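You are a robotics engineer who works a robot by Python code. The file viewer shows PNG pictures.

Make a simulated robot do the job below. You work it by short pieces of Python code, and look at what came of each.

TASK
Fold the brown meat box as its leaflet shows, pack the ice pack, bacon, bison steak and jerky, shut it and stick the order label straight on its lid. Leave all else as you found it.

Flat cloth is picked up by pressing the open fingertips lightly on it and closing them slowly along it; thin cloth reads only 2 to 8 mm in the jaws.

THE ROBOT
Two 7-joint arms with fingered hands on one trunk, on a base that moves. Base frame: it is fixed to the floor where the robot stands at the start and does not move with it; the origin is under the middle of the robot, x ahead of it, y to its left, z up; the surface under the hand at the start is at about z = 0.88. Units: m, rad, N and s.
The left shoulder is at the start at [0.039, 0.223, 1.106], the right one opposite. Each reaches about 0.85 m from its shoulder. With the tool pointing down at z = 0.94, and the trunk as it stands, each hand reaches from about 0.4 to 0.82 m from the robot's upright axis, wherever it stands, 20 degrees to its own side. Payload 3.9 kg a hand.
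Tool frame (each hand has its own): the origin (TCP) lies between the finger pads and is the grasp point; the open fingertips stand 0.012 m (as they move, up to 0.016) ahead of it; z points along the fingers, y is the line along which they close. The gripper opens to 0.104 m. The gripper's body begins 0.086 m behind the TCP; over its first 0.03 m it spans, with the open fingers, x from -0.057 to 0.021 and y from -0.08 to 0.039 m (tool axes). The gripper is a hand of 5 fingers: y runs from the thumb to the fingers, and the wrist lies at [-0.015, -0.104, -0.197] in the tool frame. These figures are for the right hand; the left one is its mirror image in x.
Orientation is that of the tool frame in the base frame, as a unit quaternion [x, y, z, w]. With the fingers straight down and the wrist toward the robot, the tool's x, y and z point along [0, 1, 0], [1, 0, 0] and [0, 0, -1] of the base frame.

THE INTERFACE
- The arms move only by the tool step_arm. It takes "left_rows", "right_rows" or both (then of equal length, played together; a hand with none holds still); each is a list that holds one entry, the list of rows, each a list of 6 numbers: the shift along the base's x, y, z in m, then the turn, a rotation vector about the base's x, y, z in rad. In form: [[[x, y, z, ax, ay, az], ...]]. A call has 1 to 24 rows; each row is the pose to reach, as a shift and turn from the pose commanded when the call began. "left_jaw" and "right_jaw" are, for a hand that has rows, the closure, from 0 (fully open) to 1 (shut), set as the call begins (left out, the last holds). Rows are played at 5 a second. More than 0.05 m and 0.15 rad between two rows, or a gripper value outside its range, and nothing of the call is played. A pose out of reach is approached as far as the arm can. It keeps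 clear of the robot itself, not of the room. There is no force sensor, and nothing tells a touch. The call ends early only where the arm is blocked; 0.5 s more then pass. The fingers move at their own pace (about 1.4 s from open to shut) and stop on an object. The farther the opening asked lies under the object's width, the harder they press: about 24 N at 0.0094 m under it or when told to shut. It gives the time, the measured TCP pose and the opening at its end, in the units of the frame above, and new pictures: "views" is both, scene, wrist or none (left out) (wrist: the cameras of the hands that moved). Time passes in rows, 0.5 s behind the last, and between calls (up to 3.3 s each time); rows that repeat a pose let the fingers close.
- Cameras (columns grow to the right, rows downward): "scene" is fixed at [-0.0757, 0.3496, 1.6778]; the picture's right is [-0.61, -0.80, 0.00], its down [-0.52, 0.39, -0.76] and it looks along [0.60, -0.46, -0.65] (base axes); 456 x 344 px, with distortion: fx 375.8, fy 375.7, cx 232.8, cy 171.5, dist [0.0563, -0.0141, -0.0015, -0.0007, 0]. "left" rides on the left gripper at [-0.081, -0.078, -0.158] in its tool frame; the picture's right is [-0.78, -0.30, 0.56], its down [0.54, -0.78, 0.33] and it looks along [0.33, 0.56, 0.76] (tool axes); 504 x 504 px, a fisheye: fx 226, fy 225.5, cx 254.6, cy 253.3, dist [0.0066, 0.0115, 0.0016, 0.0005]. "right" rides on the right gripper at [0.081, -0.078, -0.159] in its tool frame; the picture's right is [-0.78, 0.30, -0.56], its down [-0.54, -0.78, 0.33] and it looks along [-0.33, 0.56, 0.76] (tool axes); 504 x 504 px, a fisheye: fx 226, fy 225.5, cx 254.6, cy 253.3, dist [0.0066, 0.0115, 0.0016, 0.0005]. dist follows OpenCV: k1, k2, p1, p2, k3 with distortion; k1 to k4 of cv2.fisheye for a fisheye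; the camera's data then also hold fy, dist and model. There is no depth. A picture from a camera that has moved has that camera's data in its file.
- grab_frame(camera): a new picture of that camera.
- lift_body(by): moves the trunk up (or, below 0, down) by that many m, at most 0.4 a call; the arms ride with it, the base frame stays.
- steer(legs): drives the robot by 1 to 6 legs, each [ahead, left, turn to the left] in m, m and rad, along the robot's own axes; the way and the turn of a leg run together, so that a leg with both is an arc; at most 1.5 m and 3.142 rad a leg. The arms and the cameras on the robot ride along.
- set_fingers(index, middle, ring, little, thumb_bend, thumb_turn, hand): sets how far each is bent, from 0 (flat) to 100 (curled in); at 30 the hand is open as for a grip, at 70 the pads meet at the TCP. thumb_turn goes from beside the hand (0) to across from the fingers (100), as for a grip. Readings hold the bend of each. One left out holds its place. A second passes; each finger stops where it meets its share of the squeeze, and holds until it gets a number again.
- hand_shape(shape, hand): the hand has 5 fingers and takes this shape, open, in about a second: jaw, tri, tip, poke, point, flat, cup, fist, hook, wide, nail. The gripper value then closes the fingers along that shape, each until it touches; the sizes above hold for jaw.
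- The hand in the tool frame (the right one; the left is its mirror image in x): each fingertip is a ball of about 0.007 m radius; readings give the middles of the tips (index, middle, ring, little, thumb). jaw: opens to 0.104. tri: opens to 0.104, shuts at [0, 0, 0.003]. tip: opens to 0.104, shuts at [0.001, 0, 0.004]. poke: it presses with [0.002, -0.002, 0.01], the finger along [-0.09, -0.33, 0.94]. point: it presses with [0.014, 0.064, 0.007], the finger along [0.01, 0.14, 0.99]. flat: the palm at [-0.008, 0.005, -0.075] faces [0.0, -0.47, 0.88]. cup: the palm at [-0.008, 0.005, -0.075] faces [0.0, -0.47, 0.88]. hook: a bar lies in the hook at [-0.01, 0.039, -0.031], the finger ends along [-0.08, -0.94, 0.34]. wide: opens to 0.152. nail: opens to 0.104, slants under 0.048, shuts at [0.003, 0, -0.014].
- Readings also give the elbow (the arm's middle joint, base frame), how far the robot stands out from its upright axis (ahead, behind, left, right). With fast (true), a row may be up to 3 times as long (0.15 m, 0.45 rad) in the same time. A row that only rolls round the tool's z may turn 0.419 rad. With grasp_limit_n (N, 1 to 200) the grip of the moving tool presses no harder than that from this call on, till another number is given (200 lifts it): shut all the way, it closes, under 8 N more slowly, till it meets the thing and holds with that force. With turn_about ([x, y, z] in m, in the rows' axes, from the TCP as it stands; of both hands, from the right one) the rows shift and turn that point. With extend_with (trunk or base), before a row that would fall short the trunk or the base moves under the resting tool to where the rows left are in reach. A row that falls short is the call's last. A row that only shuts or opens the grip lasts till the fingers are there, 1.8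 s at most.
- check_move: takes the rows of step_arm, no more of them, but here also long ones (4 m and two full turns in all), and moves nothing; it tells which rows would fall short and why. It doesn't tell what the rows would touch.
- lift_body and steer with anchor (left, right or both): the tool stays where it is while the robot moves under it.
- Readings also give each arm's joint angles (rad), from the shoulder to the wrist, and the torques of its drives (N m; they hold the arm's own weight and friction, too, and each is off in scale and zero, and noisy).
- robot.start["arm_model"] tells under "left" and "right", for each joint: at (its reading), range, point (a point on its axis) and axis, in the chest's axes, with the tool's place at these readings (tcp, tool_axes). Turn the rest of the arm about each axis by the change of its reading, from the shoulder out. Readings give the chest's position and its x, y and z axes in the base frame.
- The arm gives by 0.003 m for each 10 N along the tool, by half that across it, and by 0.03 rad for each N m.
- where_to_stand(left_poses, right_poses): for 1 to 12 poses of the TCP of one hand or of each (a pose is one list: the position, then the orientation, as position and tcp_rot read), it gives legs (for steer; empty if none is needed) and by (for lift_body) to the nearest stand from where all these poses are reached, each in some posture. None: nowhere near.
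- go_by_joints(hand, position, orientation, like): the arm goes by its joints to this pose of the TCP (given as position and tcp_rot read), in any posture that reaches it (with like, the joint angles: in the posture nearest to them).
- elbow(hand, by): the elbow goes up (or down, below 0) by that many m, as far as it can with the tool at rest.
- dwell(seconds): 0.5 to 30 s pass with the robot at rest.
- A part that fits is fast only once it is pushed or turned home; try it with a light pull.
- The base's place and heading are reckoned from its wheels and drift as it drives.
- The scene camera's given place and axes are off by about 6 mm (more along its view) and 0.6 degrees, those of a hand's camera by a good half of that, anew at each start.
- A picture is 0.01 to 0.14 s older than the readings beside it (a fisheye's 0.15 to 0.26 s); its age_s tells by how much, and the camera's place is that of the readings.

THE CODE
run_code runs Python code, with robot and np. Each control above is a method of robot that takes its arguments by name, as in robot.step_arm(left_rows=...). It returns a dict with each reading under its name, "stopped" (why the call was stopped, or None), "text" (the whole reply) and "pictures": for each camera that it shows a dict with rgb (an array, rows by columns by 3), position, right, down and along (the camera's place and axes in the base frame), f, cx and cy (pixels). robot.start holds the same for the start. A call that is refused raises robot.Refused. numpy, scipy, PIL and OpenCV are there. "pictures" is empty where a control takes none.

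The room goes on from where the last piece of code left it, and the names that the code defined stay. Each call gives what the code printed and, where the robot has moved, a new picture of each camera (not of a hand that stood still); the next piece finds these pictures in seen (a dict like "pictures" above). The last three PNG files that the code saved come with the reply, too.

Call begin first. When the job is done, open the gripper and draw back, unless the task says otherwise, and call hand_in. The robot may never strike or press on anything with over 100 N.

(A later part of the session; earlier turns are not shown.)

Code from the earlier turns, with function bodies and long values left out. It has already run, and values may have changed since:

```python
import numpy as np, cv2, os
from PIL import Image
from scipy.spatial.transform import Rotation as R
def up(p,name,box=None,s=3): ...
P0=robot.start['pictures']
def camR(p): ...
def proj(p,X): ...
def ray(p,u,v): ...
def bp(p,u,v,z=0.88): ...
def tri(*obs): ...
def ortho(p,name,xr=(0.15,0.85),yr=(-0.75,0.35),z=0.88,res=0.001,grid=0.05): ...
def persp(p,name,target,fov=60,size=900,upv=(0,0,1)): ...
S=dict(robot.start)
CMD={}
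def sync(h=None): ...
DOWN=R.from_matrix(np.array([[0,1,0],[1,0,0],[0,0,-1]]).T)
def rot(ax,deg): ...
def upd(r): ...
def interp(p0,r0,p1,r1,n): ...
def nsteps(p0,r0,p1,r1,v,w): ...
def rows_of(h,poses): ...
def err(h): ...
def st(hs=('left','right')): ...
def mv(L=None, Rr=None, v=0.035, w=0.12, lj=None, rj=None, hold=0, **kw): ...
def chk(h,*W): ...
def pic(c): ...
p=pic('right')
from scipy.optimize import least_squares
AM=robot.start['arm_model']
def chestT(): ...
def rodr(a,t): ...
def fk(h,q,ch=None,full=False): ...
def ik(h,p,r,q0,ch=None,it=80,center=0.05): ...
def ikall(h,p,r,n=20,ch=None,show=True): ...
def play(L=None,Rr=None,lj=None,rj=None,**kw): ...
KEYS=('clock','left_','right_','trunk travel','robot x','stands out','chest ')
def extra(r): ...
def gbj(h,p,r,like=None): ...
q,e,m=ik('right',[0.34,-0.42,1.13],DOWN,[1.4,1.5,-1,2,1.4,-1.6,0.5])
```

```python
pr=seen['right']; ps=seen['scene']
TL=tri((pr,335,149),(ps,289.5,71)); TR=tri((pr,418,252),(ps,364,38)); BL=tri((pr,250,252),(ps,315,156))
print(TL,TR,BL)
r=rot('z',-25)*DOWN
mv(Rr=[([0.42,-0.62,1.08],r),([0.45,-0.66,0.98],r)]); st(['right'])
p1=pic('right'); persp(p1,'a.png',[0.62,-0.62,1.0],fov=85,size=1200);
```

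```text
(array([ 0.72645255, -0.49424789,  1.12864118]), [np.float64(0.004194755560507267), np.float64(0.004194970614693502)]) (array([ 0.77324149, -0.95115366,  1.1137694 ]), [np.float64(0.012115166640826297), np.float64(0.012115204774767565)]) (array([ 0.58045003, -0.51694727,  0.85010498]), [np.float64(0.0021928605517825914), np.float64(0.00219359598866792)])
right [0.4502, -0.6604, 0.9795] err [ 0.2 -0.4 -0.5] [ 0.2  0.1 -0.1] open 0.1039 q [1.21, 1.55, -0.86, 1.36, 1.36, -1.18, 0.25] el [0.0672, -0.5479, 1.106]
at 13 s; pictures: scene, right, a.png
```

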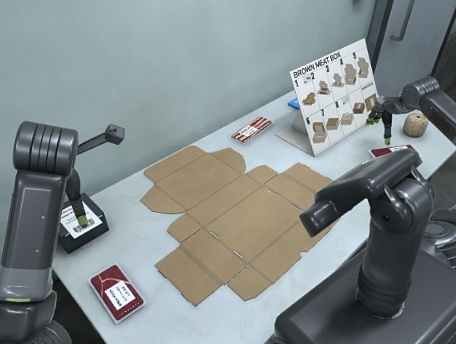

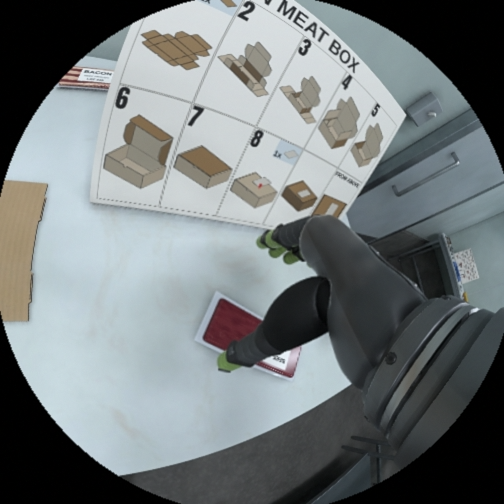

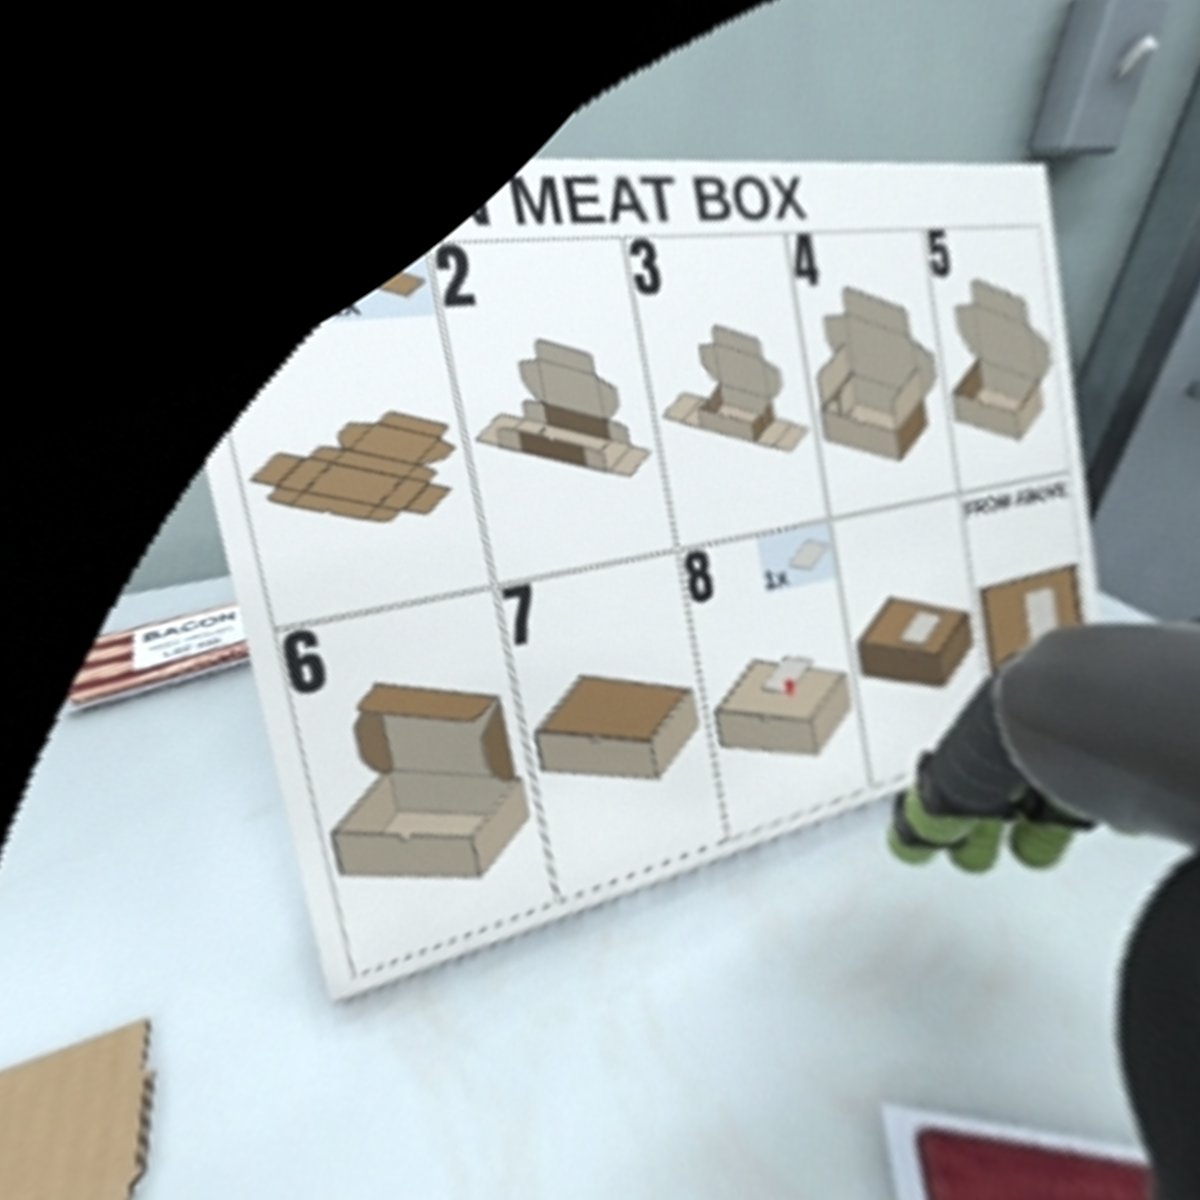

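```python
r=rot('z',-25)*DOWN
chk('right',([0.47,-0.80,1.01],r))
mv(Rr=[([0.47,-0.80,1.01],r)]); st(['right'])
p2=pic('right'); persp(p2,'a.png',[0.66,-0.80,1.0],fov=75,size=1200);
```

```text
right hand would fall short: row 1 (row 1: the arm is stretched; short by 0.014 m and 0.0 rad; no clear posture reaches the last pose from here; it does with the base 0.0 m ahead and -0.1 to the left; it does with the tool turned by [-0.227, -0.471, 0.0] rad about the base axes; with extend_with the robot looks for a place from which the rows are in reach)
right fingertips at the last pose, as now bent (base frame): [[0.525, -0.819, 1.007], [0.519, -0.835, 1.006], [0.512, -0.85, 1.01], [0.503, -0.863, 1.029], [0.417, -0.775, 1.008]]
STOPPED: None ['right hand out of reach, approached as far as the arm can: row 5 (row 5: the arm is stretched; short by 0.017 m and 0.0 rad)']
right [0.4699, -0.7856, 1.0073] err [0. 0. 0.] [0. 0. 0.] open 0.1039 q [1.9, 1.04, -0.83, 0.12, 0.99, -1.22, -0.57] el [0.2109, -0.4977, 1.1607]
at 15 s; pictures: scene, right, a.png
```

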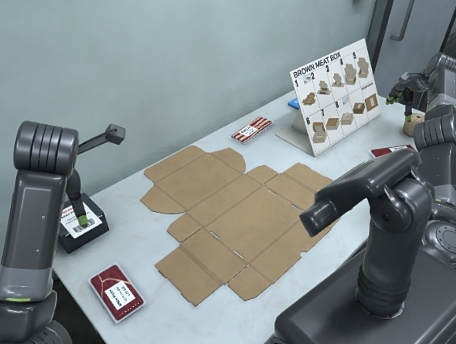

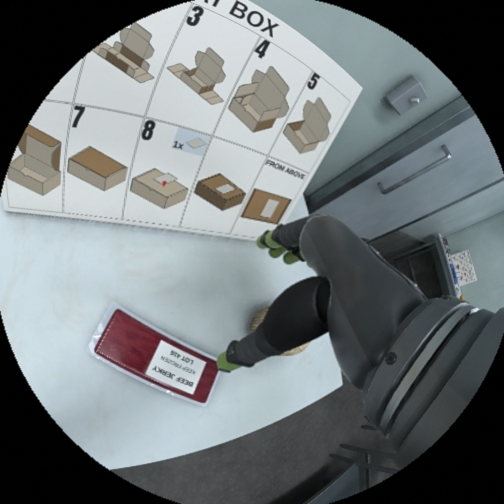

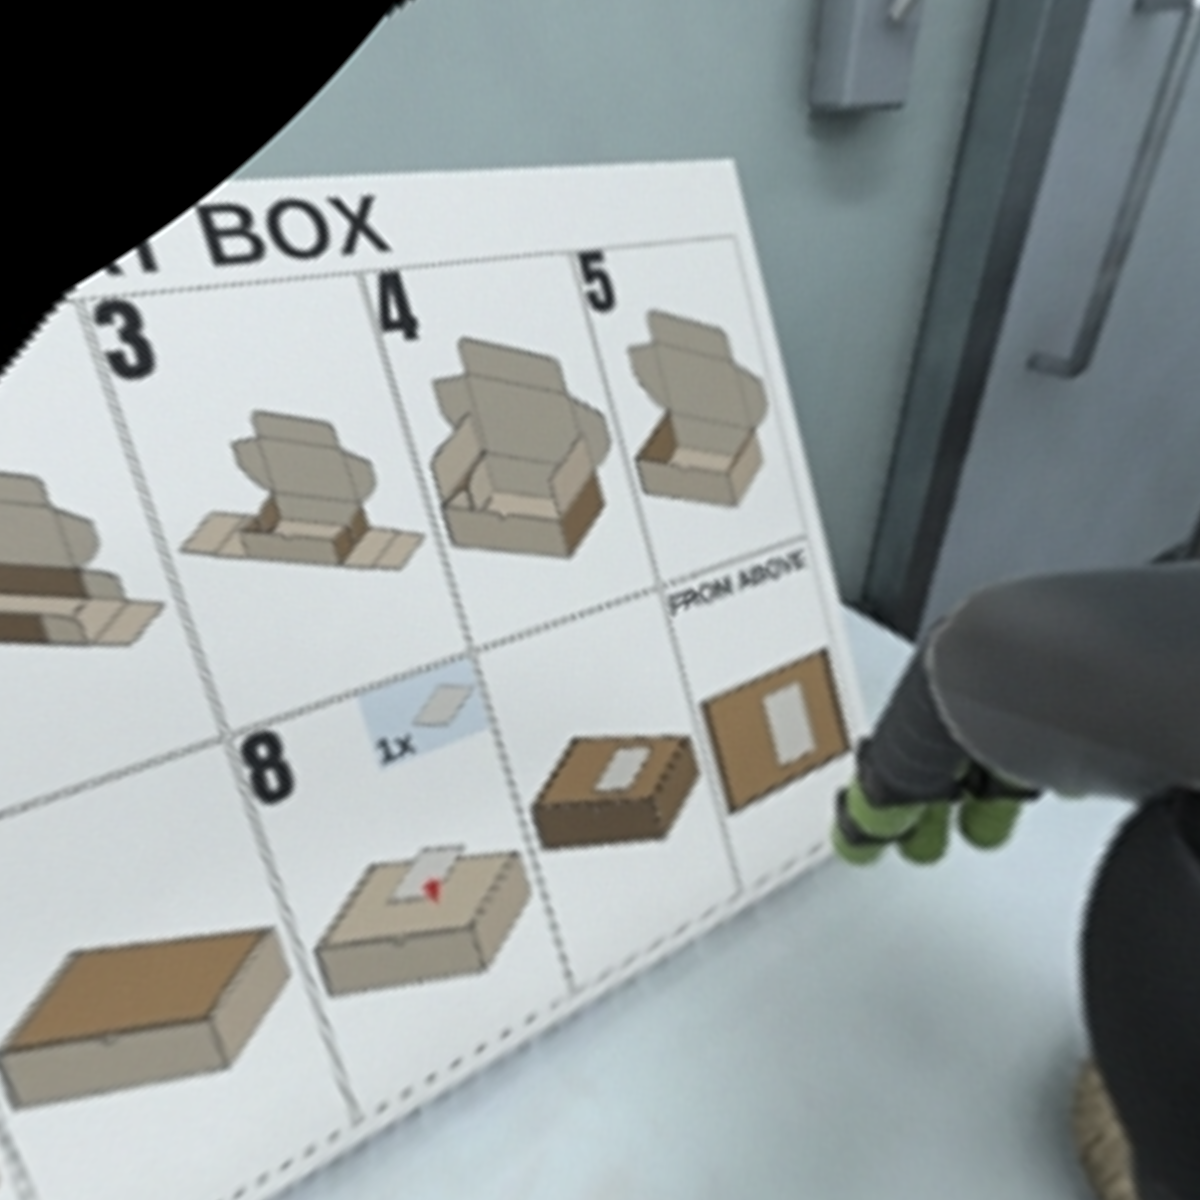

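```python
pp=persp(p2,None,[0.66,-0.80,1.0],fov=75,size=1200)
src=np.float32([[703,703],[827,650],[849,748],[731,812]]); dst=np.float32([[100,100],[600,100],[600,440],[100,440]])
H=cv2.getPerspectiveTransform(src,dst)
Image.fromarray(cv2.warpPerspective(pp['rgb'],H,(700,540))).save('a.png')
r=rot('z',-25)*DOWN
mv(Rr=[([0.44,-0.66,1.08],r),([0.45,-0.36,1.1],r),([0.66,-0.33,1.08],rot('z',-35)*DOWN)]); st(['right'])
p3=pic('right'); persp(p3,'b.png',[0.8,-0.62,0.88],fov=80,size=900);
```

```text
right [0.6557, -0.3285, 1.0799] err [-4.3  1.5 -0.1] [-0.4  0.2  0. ] open 0.1039 q [1.77, 0.61, -1.15, 1.15, 0.86, -1.71, 0.95] el [0.315, -0.3952, 1.1475]
at 20 s; pictures: scene, right, a.png, b.png
```

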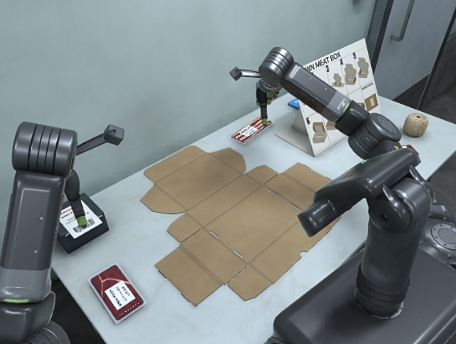

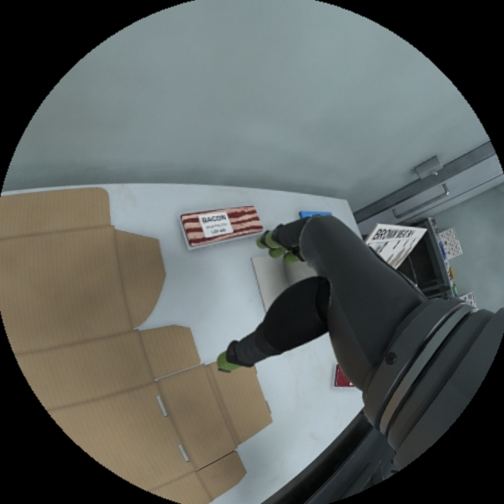

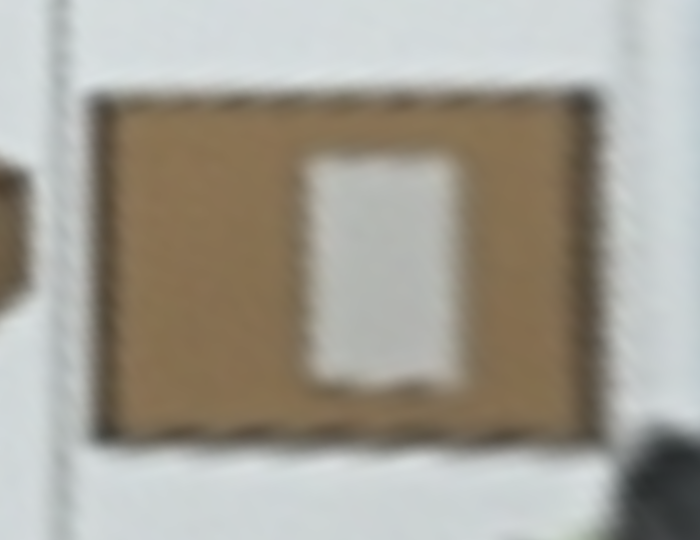

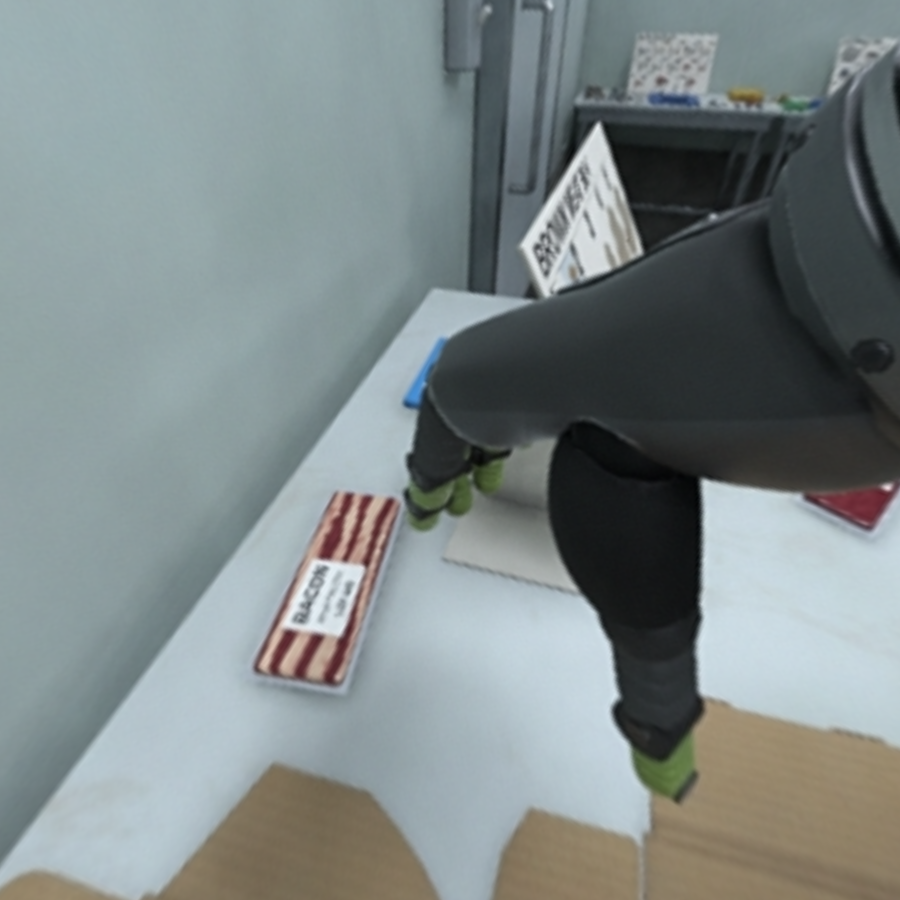

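```python
chk('right',([0.68,-0.33,1.06],rot('z',-80)*DOWN))
mv(Rr=[([0.68,-0.33,1.06],rot('z',-80)*DOWN)]); st(['right'])
p4=pic('right'); persp(p4,'b.png',[0.8,-0.62,0.88],fov=70,size=900);
ortho(p4,'a.png',xr=(0.5,1.05),yr=(-1.15,-0.2),z=0.87);
```

```text
every row is in reach
right fingertips at the last pose, as now bent (base frame): [[0.693, -0.384, 1.056], [0.677, -0.388, 1.055], [0.66, -0.391, 1.059], [0.645, -0.392, 1.078], [0.667, -0.27, 1.057]]
right [0.6764, -0.3281, 1.0593] err [-3.6  1.9 -0.7] [-0.2 -0.   0.2] open 0.1039 q [1.86, 0.24, -1.28, 0.5, 0.68, -1.87, 1.43] el [0.3549, -0.2817, 1.1692]
at 23 s; pictures: scene, right, b.png, a.png
```

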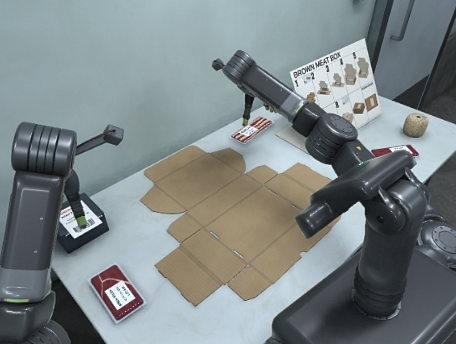

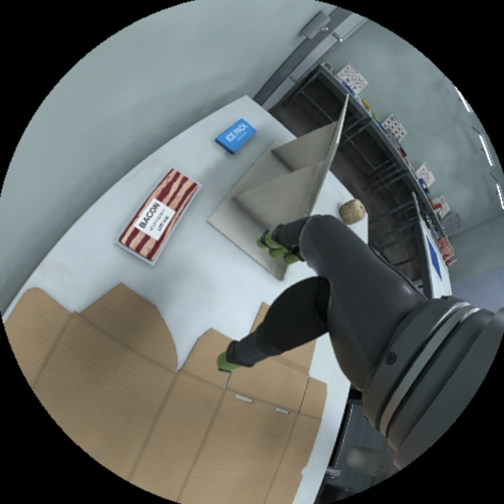

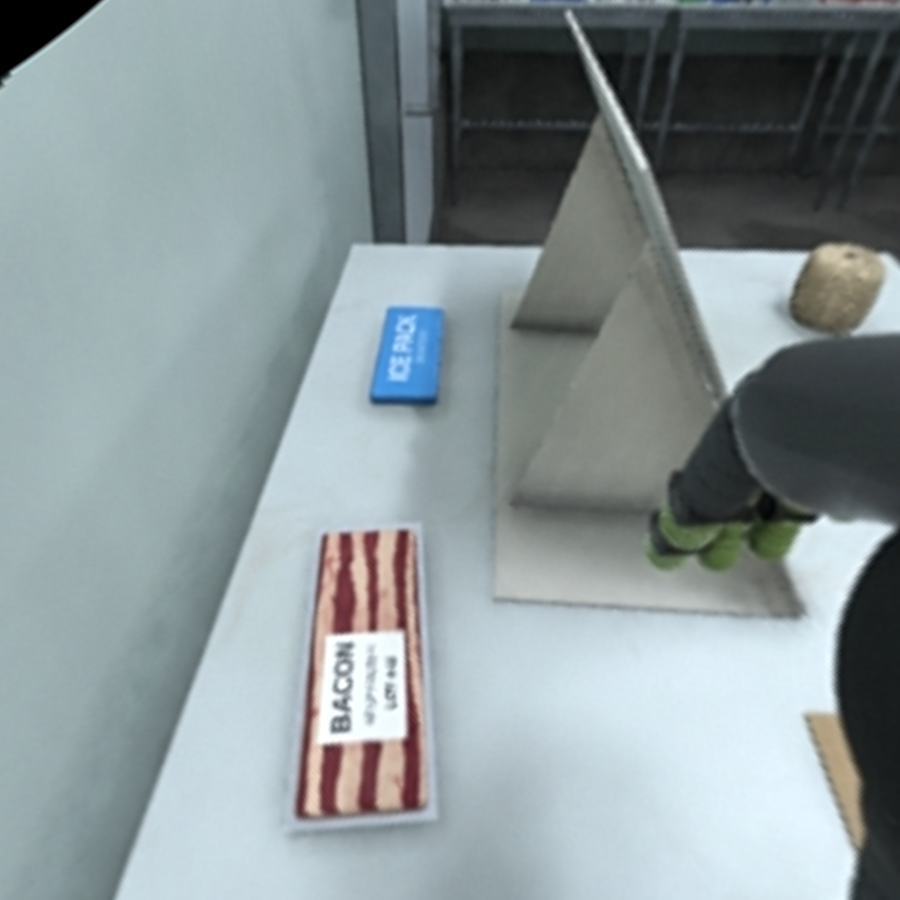

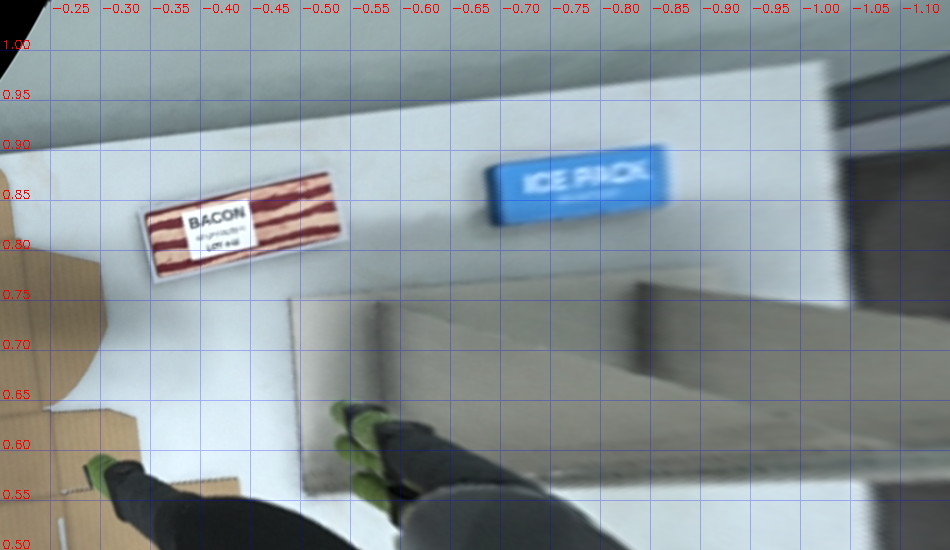

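```python
CAL=[('right',P0['right']),('left',P0['left']),('scene',P0['scene']),('right',p3),('right',p4),('right',pr)]
mv(Rr=[([0.50,-0.33,1.08],rot('z',-20)*DOWN)]); robot.dwell(seconds=0.5); CAL.append(('right',pic('right')))
mv(Rr=[([0.45,-0.22,1.0],rot('z',10)*DOWN)]); robot.dwell(seconds=0.5);CAL.append(('right',pic('right')))
mv(Rr=[([0.42,-0.33,0.96],rot('z',45)*DOWN)]); robot.dwell(seconds=0.5);CAL.append(('right',pic('right')))
mv(Rr=[([0.45,-0.40,1.05],rot('z',0)*DOWN)])
mv(L=[([0.5,0.12,1.03],DOWN)]); robot.dwell(seconds=0.5);CAL.append(('left',pic('left')))
mv(L=[([0.45,0.05,0.97],rot('z',-30)*DOWN)]); robot.dwell(seconds=0.5);CAL.append(('left',pic('left')))
mv(L=[([0.55,0.1,1.0],rot('z',25)*DOWN)]); robot.dwell(seconds=0.5);CAL.append(('left',pic('left')))
st()
Image.fromarray(np.vstack([np.hstack([c[1]['rgb'] for c in CAL[6:9]]),np.hstack([c[1]['rgb'] for c in CAL[9:12]])])).save('a.png')
```

```text
left [0.5494, 0.1013, 1.0003] err [-0.6  1.3  0.3] [ 0.4  0.2 -0.3] open 0.1035 q [1.72, 0.44, -1.34, 1.7, 0.98, -1.85, 1.53] el [0.3432, 0.3451, 1.1239]
right [0.4478, -0.3977, 1.0493] err [-2.2  2.3 -0.7] [-0.  -0.2  0.1] open 0.1039 q [1.63, 1.42, -1.04, 1.96, 1.42, -1.46, 0.52] el [0.1049, -0.545, 1.1137]
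at 41 s; pictures: scene, right, left, a.png
```

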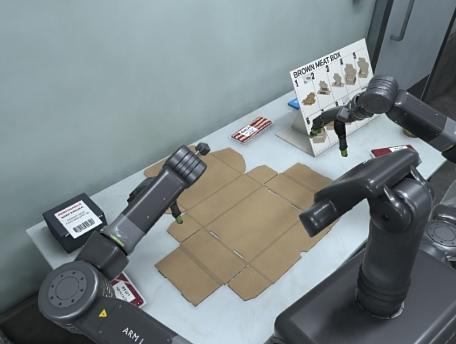

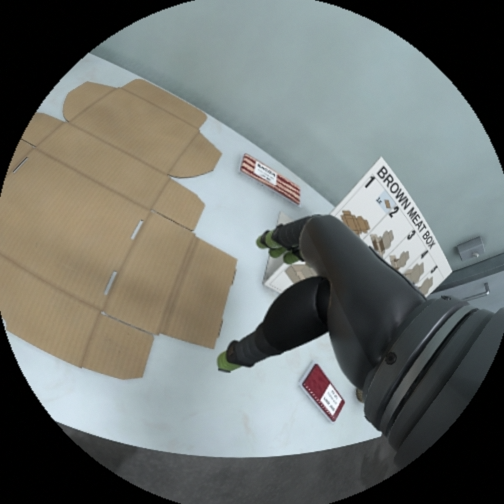

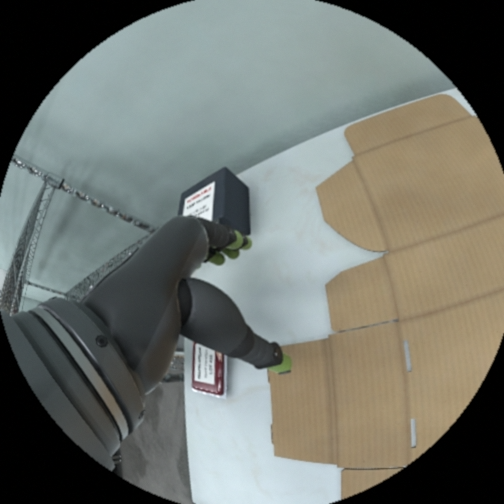

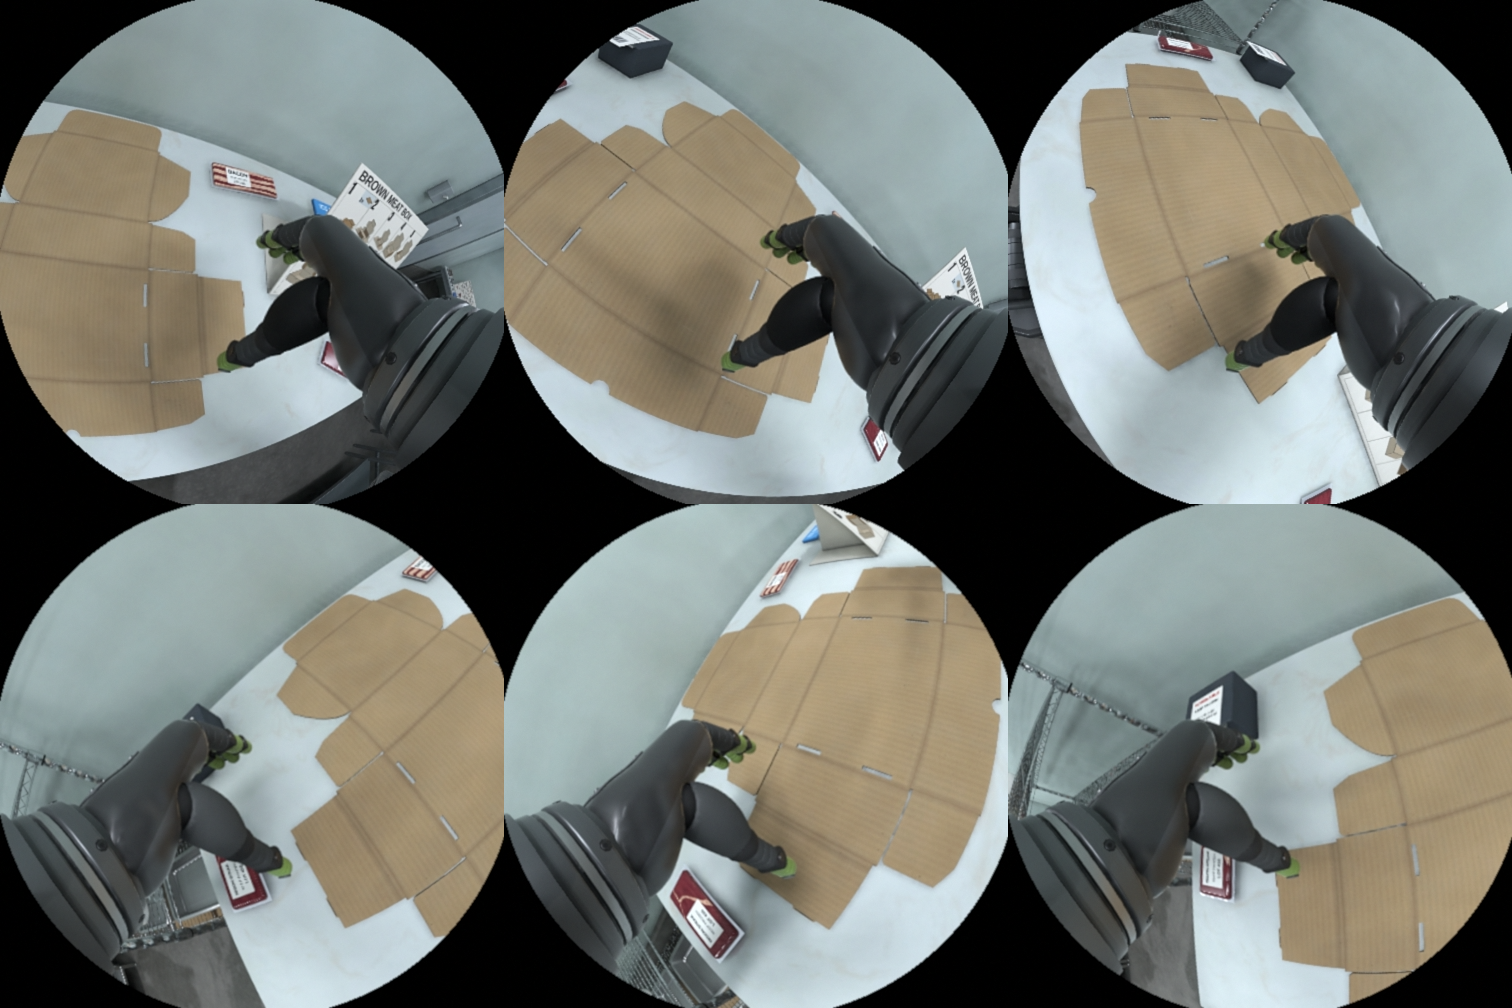

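```python
from scipy.spatial import cKDTree
def rays_cam(p,uv):
    x=(uv[:,0]-p['cx'])/p['f']; y=(uv[:,1]-p['cy'])/p['fy']; d=p['dist']
    if p['model']=='fisheye':
        td=np.hypot(x,y)+1e-12; th=td.copy()
        for i in range(20): th=td/(1+d[0]*th**2+d[1]*th**4+d[2]*th**6+d[3]*th**8)
        return np.stack([np.sin(th)*x/td,np.sin(th)*y/td,np.cos(th)],1)
    K=np.array([[p['f'],0,p['cx']],[0,p['fy'],p['cy']],[0,0,1]])
    q=cv2.undistortPoints(uv[None].astype(float),K,np.array(d,float)).reshape(-1,2)
    c=np.c_[q,np.ones(len(q))]; return c/np.linalg.norm(c,axis=1)[:,None]
def outline(p):
    s=4; im=cv2.resize(p['rgb'].astype(np.float32),None,fx=s,fy=s,interpolation=cv2.INTER_CUBIC)
    b=cv2.GaussianBlur(im[...,0]-im[...,2],(0,0),2)
    m=(b>22).astype(np.uint8)
    cs,_=cv2.findContours(m,cv2.RETR_EXTERNAL,cv2.CHAIN_APPROX_NONE); c=max(cs,key=cv2.contourArea)[:,0].astype(float)
    t=np.roll(c,-8,0)-np.roll(c,8,0); t/=np.linalg.norm(t,axis=1)[:,None]+1e-9
    n=np.c_[-t[:,1],t[:,0]]
    def samp(a,q): q=np.clip(np.round(q).astype(int),0,np.array(a.shape[1::-1])-1); return a[q[:,1],q[:,0]]
    if samp(m,c+8*n).mean()>0.5: n=-n
    ok=(samp(im[...,2],c+12*n)>150)&(samp(im[...,2],c+20*n)>150)
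    return ((c[ok]+0.5)/s-0.5)[::4],((c[ok]+3*t[ok]+0.5)/s-0.5)[::4]
OB=[(n,p,*[rays_cam(p,o) for o in outline(p)]) for n,p in CAL]
IDX={'right':1,'left':7,'scene':13}
def corr(p,x6):
    Rc=camR(p).T; q=dict(p); q['position']=p['position']+Rc@x6[:3]; R2=Rc@R.from_rotvec(x6[3:]).as_matrix()
    q['right'],q['down'],q['along']=R2.T; return q
def plane(ob,x,k=2):
    n,p=ob[:2]; q=corr(p,x[IDX[n]:IDX[n]+6]); r=ob[k]@camR(q); t=(x[0]-q['position'][2])/r[:,2]
    return (q['position']+r*t[:,None])[:,:2],t
x=np.zeros(19); x[0]=0.875
sig=np.r_[1,[0.002]*3,[0.005]*3,[0.002]*3,[0.005]*3,[0.005]*3,[0.008]*3]
for it,thr in enumerate([0.015,0.01,0.006,0.004,0.003,0.003]):
    PP=[plane(o,x) for o in OB]; PT=[plane(o,x,3)[0] for o in OB]; pairs=[]
    for i in range(len(OB)):
        T=cKDTree(PP[i][0]); t=PT[i]-PP[i][0]; nn=np.c_[-t[:,1],t[:,0]]/np.linalg.norm(t,axis=1)[:,None]
        for j in range(i+1,len(OB)):
            d,k=T.query(PP[j][0]); jj=np.where(d<thr)[0][::3]
            if len(jj): pairs.append((i,j,k[jj],jj,nn[k[jj]],1/np.hypot(PP[i][1][k[jj]],PP[j][1][jj])))
    def res(x):
        Q=[plane(o,x)[0] for o in OB]
        return np.r_[np.concatenate([((Q[i][a]-Q[j][b])*n).sum(1)*w/0.002/8 for i,j,a,b,n,w in pairs]),x[1:]/sig[1:]]
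    s=least_squares(res,x,loss='soft_l1',f_scale=0.3,x_scale=0.001); x=s.x
    print(thr,np.std(s.fun[:-18])*8*0.002,x[0])
print(x[1:].reshape(3,6).round(4)); XC=x.copy()
def fix(n,p): return corr(p,XC[IDX[n]:IDX[n]+6])
def pic(c): return fix(c,robot.grab_frame(camera=c)['pictures'][c])
ims=[ortho(fix(n,p),None,xr=(0.22,0.92),yr=(-0.5,0.22),z=x[0],res=0.0006,grid=0) for n,p in CAL]
Image.fromarray(np.median(np.array([ims[i] for i in (2,6,7,8,9,10,11)]),0).astype(np.uint8)).save('a.png')
```

```text
0.015 0.002842089362765408 0.8788967125380228
0.01 0.002359533522294342 0.8791757602099904
0.006 0.0021608749438621917 0.8791852834001901
0.004 0.0019164618400296632 0.8791277262014575
0.003 0.0017727596945258483 0.8791437225389063
0.003 0.0017697023021920931 0.879163979183158
[[-0.0008 -0.0016 -0.0001 -0.0044  0.0047 -0.0033]
 [-0.0003 -0.0003  0.0046 -0.0005  0.007   0.0017]
 [ 0.0031  0.0005 -0.019   0.0072  0.0027  0.0027]]
at 41 s; pictures: a.png
```

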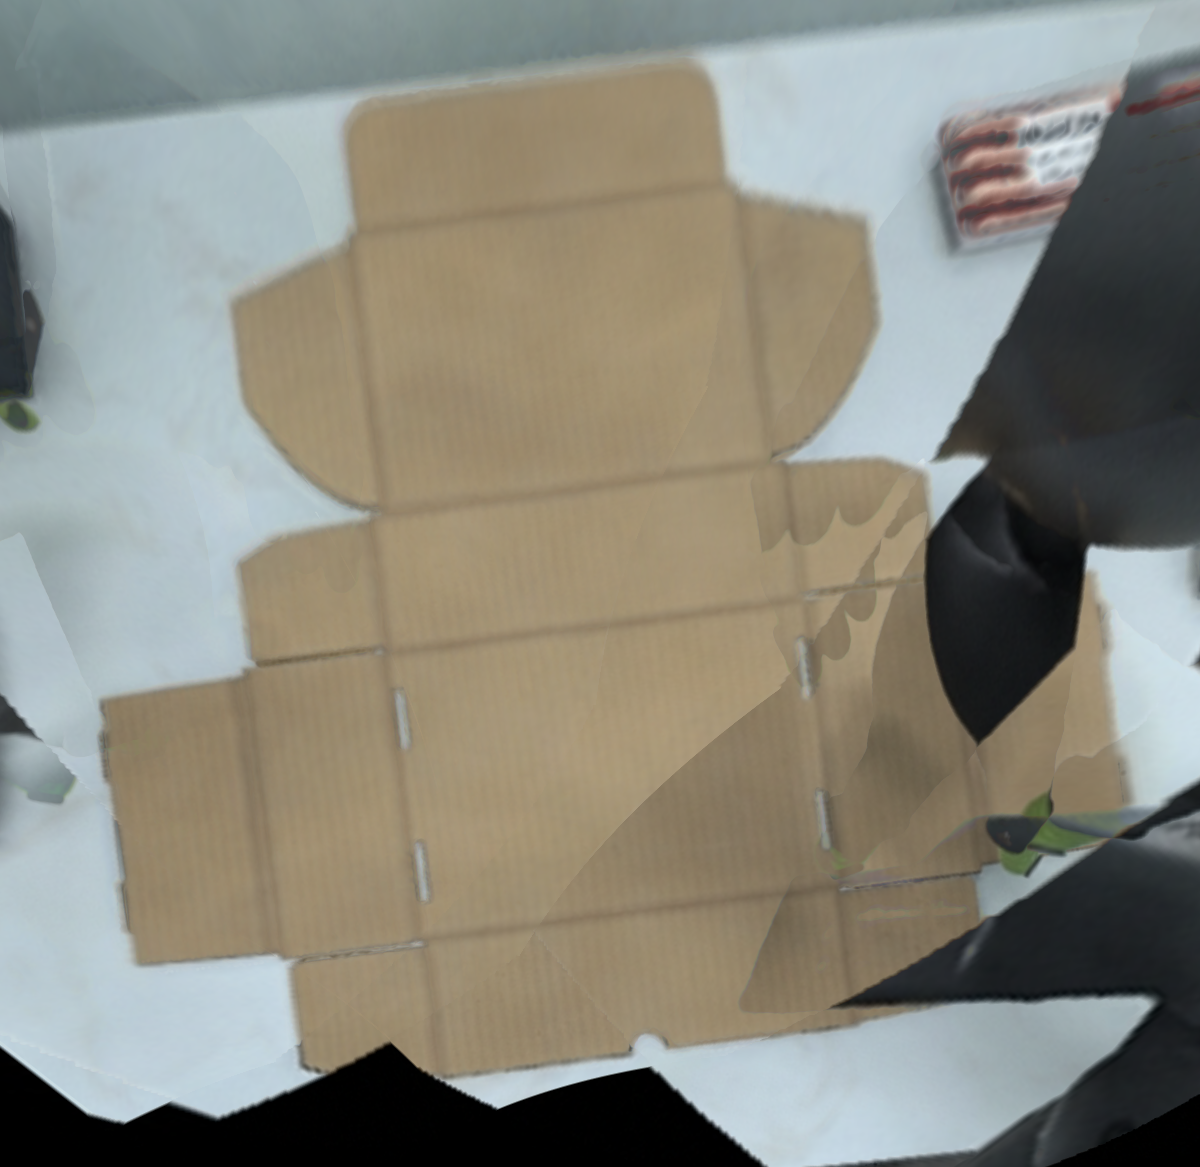

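```python
ZT=0.878
BX=[0.4577,-0.1495,7.1]
def B(u,w,z=0,bx=None):
    bx=bx or BX; a=np.radians(bx[2]); u=np.asarray(u,float); w=np.asarray(w,float)
    return np.stack([bx[0]+u*np.cos(a)-w*np.sin(a),bx[1]+u*np.sin(a)+w*np.cos(a),ZT+z+0*u],-1)
def toB(P):
    a=np.radians(BX[2]); d=np.array(P)-[BX[0],BX[1],ZT]
    return np.stack([d[...,0]*np.cos(a)+d[...,1]*np.sin(a),-d[...,0]*np.sin(a)+d[...,1]*np.cos(a),d[...,2]],-1)
def orthoB(p,name,ur=(-0.2,0.45),wr=(-0.33,0.33),z=0.001,res=0.0006,grid=0.02):
    W,U=np.meshgrid(np.arange(wr[1],wr[0],-res),np.arange(ur[1],ur[0],-res))
    uv=proj(p,B(U,W,z)).astype(np.float32)
    im=cv2.remap(np.ascontiguousarray(p['rgb']),uv[...,0],uv[...,1],cv2.INTER_CUBIC)
    if grid:
        ov=im.copy(); us=np.arange(np.ceil(ur[0]/grid)*grid,ur[1],grid); ws=np.arange(np.ceil(wr[0]/grid)*grid,wr[1],grid)
        for x in us: r=int(round((ur[1]-x)/res)); cv2.line(ov,(0,r),(im.shape[1],r),(0,0,255),1)
        for y in ws: c=int(round((wr[1]-y)/res)); cv2.line(ov,(c,0),(c,im.shape[0]),(0,0,255),1)
        im=cv2.addWeighted(ov,0.18,im,0.82,0)
        for x in us: r=int(round((ur[1]-x)/res)); cv2.putText(im,'%d'%round(x*1000),(2,r+4),0,0.35,(255,0,0),1)
        for y in ws: c=int(round((wr[1]-y)/res)); cv2.putText(im,'%d'%round(y*1000),(c-12,12),0,0.33,(255,0,0),1)
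    if name: Image.fromarray(im).save(name)
    return im
orthoB(fix(*CAL[6]),'a.png'); orthoB(fix(*CAL[10]),'b.png')
Image.fromarray(np.vstack([cv2.resize(CAL[8][1]['rgb'][290:420,110:330],None,fx=5,fy=5,interpolation=cv2.INTER_CUBIC),cv2.resize(CAL[10][1]['rgb'][320:450,230:450],None,fx=5,fy=5,interpolation=cv2.INTER_CUBIC)])).save('c.png')
```

```text
at 41 s; pictures: a.png, b.png, c.png
```

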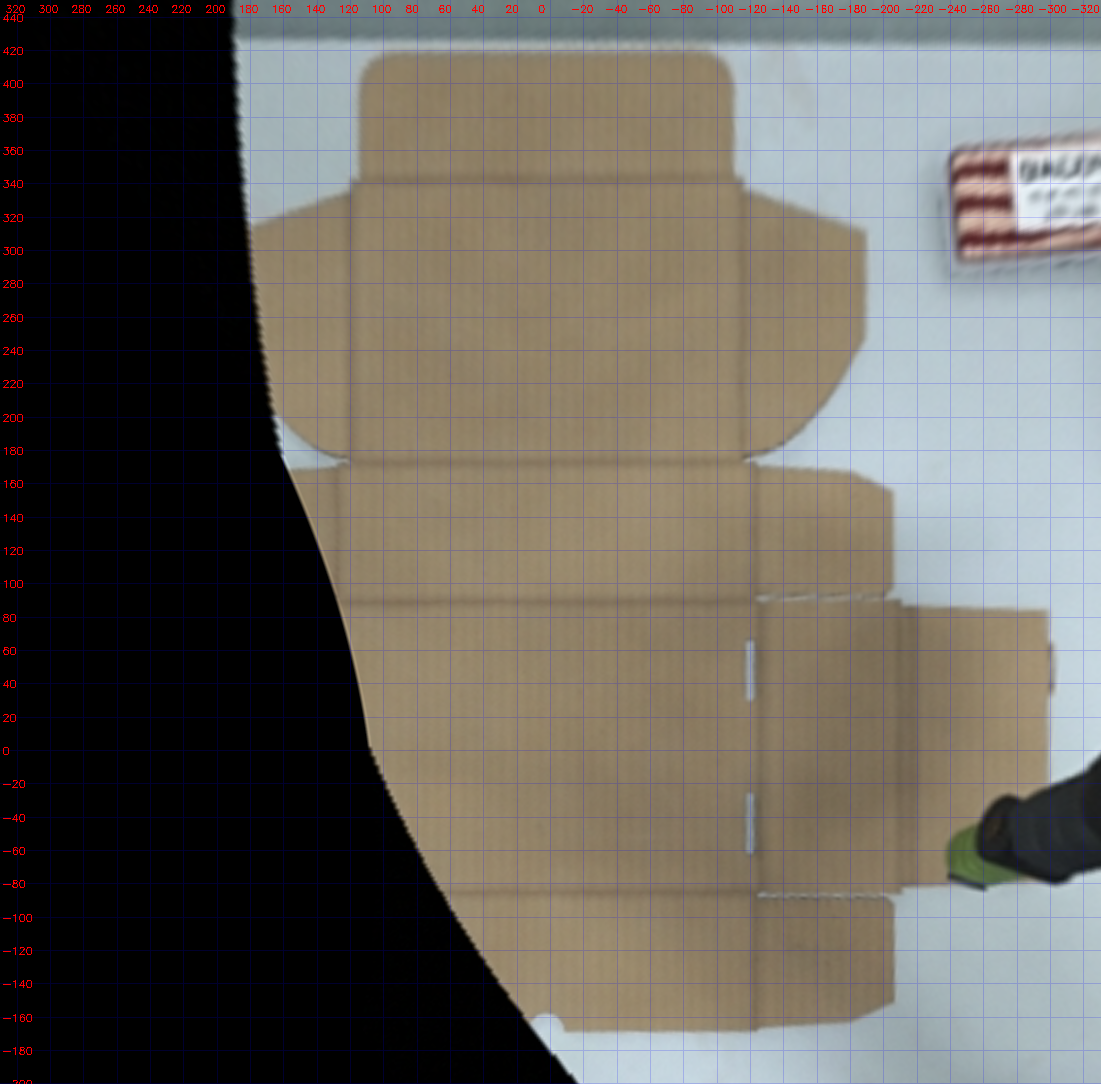

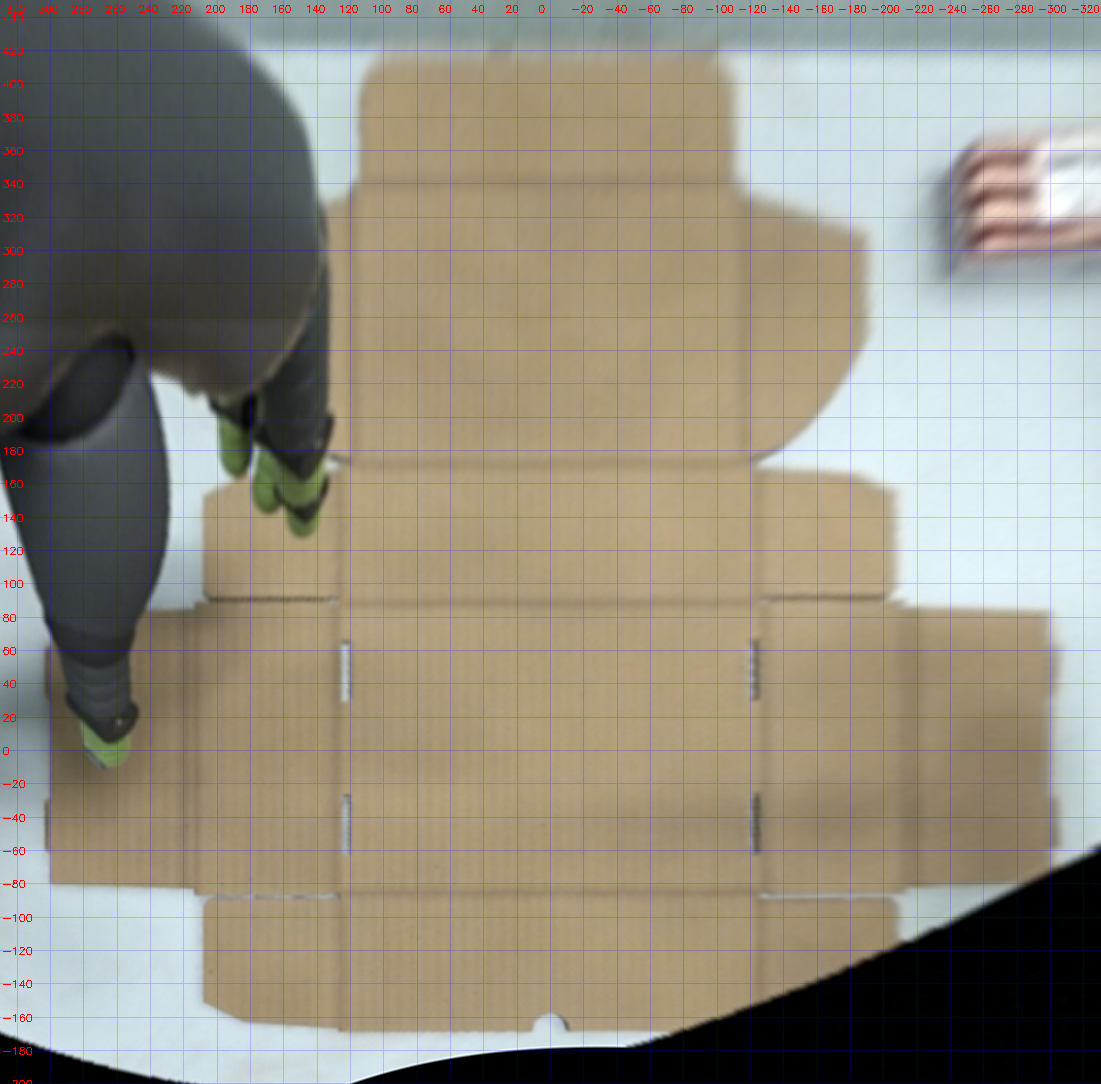

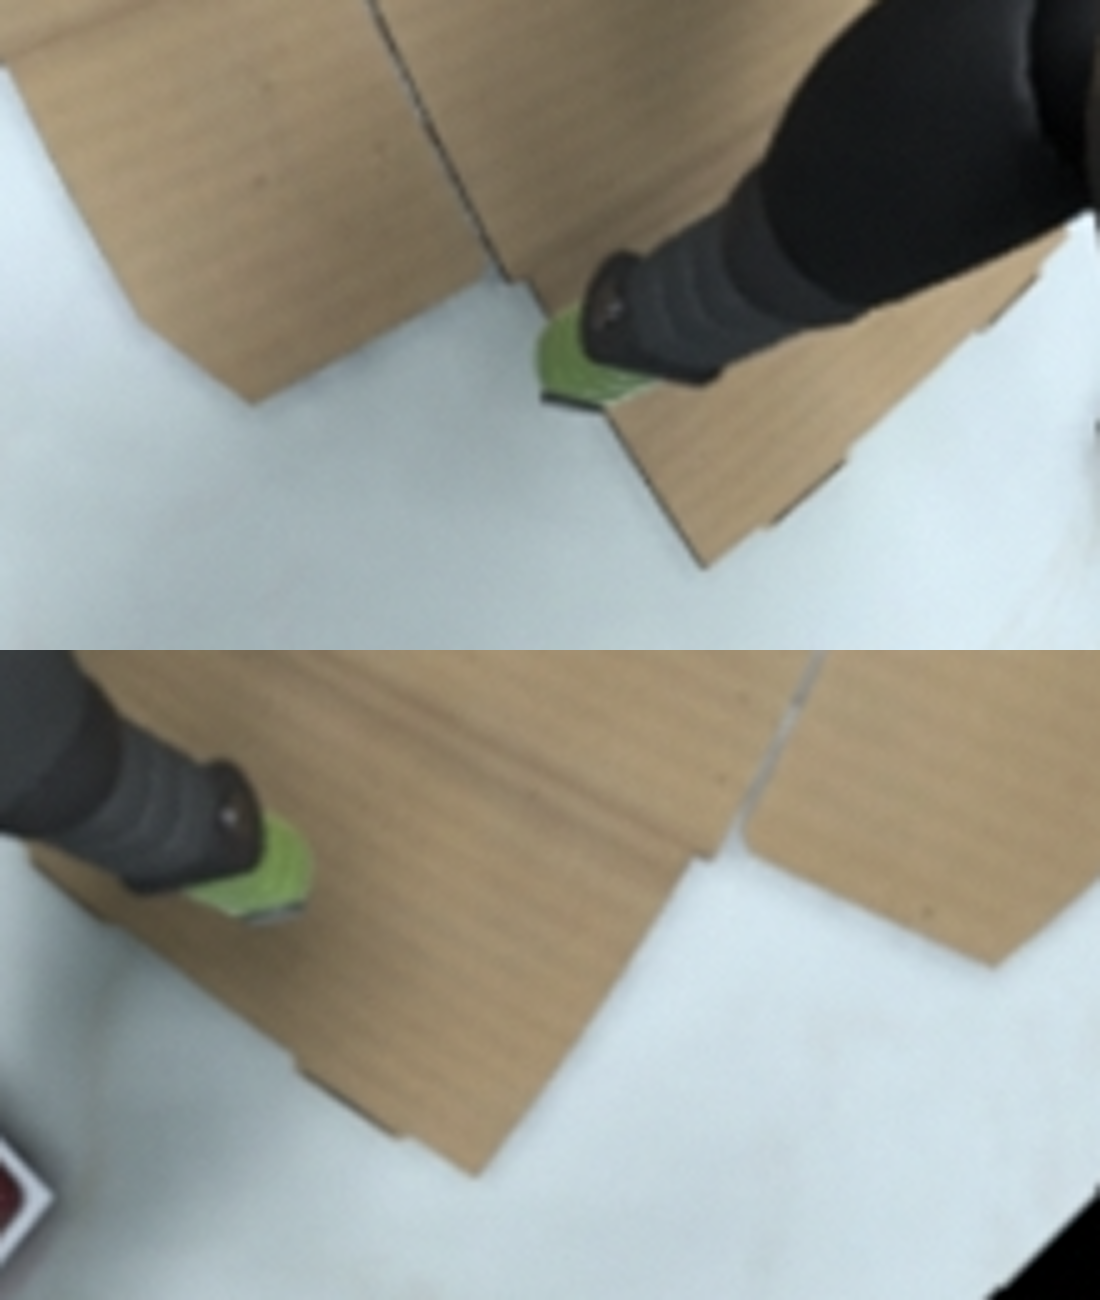

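```python
BX=[0.4592,-0.1488,7.1]
mv(L=([0.50,0.16,0.95],rot('z',-35)*DOWN),Rr=([0.50,-0.12,1.02],DOWN)); st()
def shape(h,s): upd(robot.hand_shape(shape=s,hand=h))
def fing(h,**k): upd(robot.set_fingers(hand=h,**k))
ims=[]
def snap(lbl):
    robot.dwell(seconds=0.5); p=pic('left'); q=persp(p,None,np.array(S['right_position'])+[-0.02,0,0.06],fov=56,size=500); im=q['rgb'].copy()
    T=np.array(S['right_position'])+R.from_quat(S['right_tcp_rot']).apply(S['right_fingertips'])
    for u,v in proj(q,T): cv2.circle(im,(int(u),int(v)),2,(255,0,0),-1)
    cv2.putText(im,lbl,(5,20),0,0.7,(255,0,0),2); ims.append(im); print(lbl,S['right_bend'],S['right_opening'],S['right_fingertips'])
snap('jaw')
shape('right','nail'); snap('nail open')
mv(Rr=(None,None),rj=0.6,hold=5); snap('nail .6')
shape('right','poke'); snap('poke')
shape('right','point'); snap('point')
shape('right','flat'); snap('flat')
Image.fromarray(np.vstack([np.hstack(ims[:3]),np.hstack(ims[3:6])])).save('a.png')
```

```text
left [0.4995, 0.1615, 0.951] err [-0.5  1.5  1. ] [-0.1 -0.3  0.1] open 0.1035 q [1.52, 0.93, -1.25, 1.96, 1.3, -1.19, 0.43] el [0.2481, 0.4772, 1.0825]
right [0.4963, -0.1156, 1.0194] err [-3.7  4.4 -0.6] [-0.2 -0.2  0.1] open 0.1039 q [1.69, 0.65, -1.23, 1.98, 1.1, -1.7, 1.21] el [0.3107, -0.4069, 1.1207]
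jaw [30.0, 30.0, 30.0, 30.0, 30.0, 97.0] 0.1039 [[0.006, 0.0578, 0.0027], [-0.0106, 0.0593, 0.0034], [-0.0279, 0.0589, 0.0002], [-0.043, 0.0569, -0.0195], [0.0003, -0.0592, 0.0013]]
nail open [31.0, 92.0, 92.0, 92.0, 30.0, 97.0] 0.0978 [[0.0, 0.0583, 0.0024], [-0.0088, -0.0028, -0.0464], [-0.0266, -0.0075, -0.05], [-0.0365, -0.009, -0.056], [0.0003, -0.0592, 0.0013]]
nail .6 [64.0, 93.0, 95.0, 96.0, 42.0, 100.0] 0.0415 [[0.0017, 0.0285, -0.0136], [-0.0095, -0.0046, -0.0463], [-0.0254, -0.0075, -0.0544], [-0.0374, -0.0076, -0.062], [0.0008, -0.0285, -0.0152]]
poke [70.0, 92.0, 94.0, 92.0, 100.0, 94.0] 0.0001 [[0.0021, 0.0031, 0.0037], [-0.0091, -0.0027, -0.0451], [-0.0261, -0.0064, -0.0526], [-0.0397, -0.0094, -0.0544], [0.011, 0.0011, -0.0396]]
point [28.0, 96.0, 98.0, 96.0, 100.0, 59.0] 0.0001 [[0.0132, 0.0596, 0.0026], [-0.0087, -0.0074, -0.0522], [-0.0249, -0.0103, -0.0597], [-0.0362, -0.0109, -0.0604], [0.0185, 0.0329, -0.0275]]
flat [0.0, 3.0, 9.0, 19.0, 33.0, 18.0] 0.0001 [[0.0117, 0.0957, -0.0234], [-0.0113, 0.1027, -0.0153], [-0.0327, 0.088, -0.0151], [-0.0552, 0.0645, -0.0275], [0.0419, 0.056, -0.0472]]
at 55 s; pictures: scene, right, left, a.png
```

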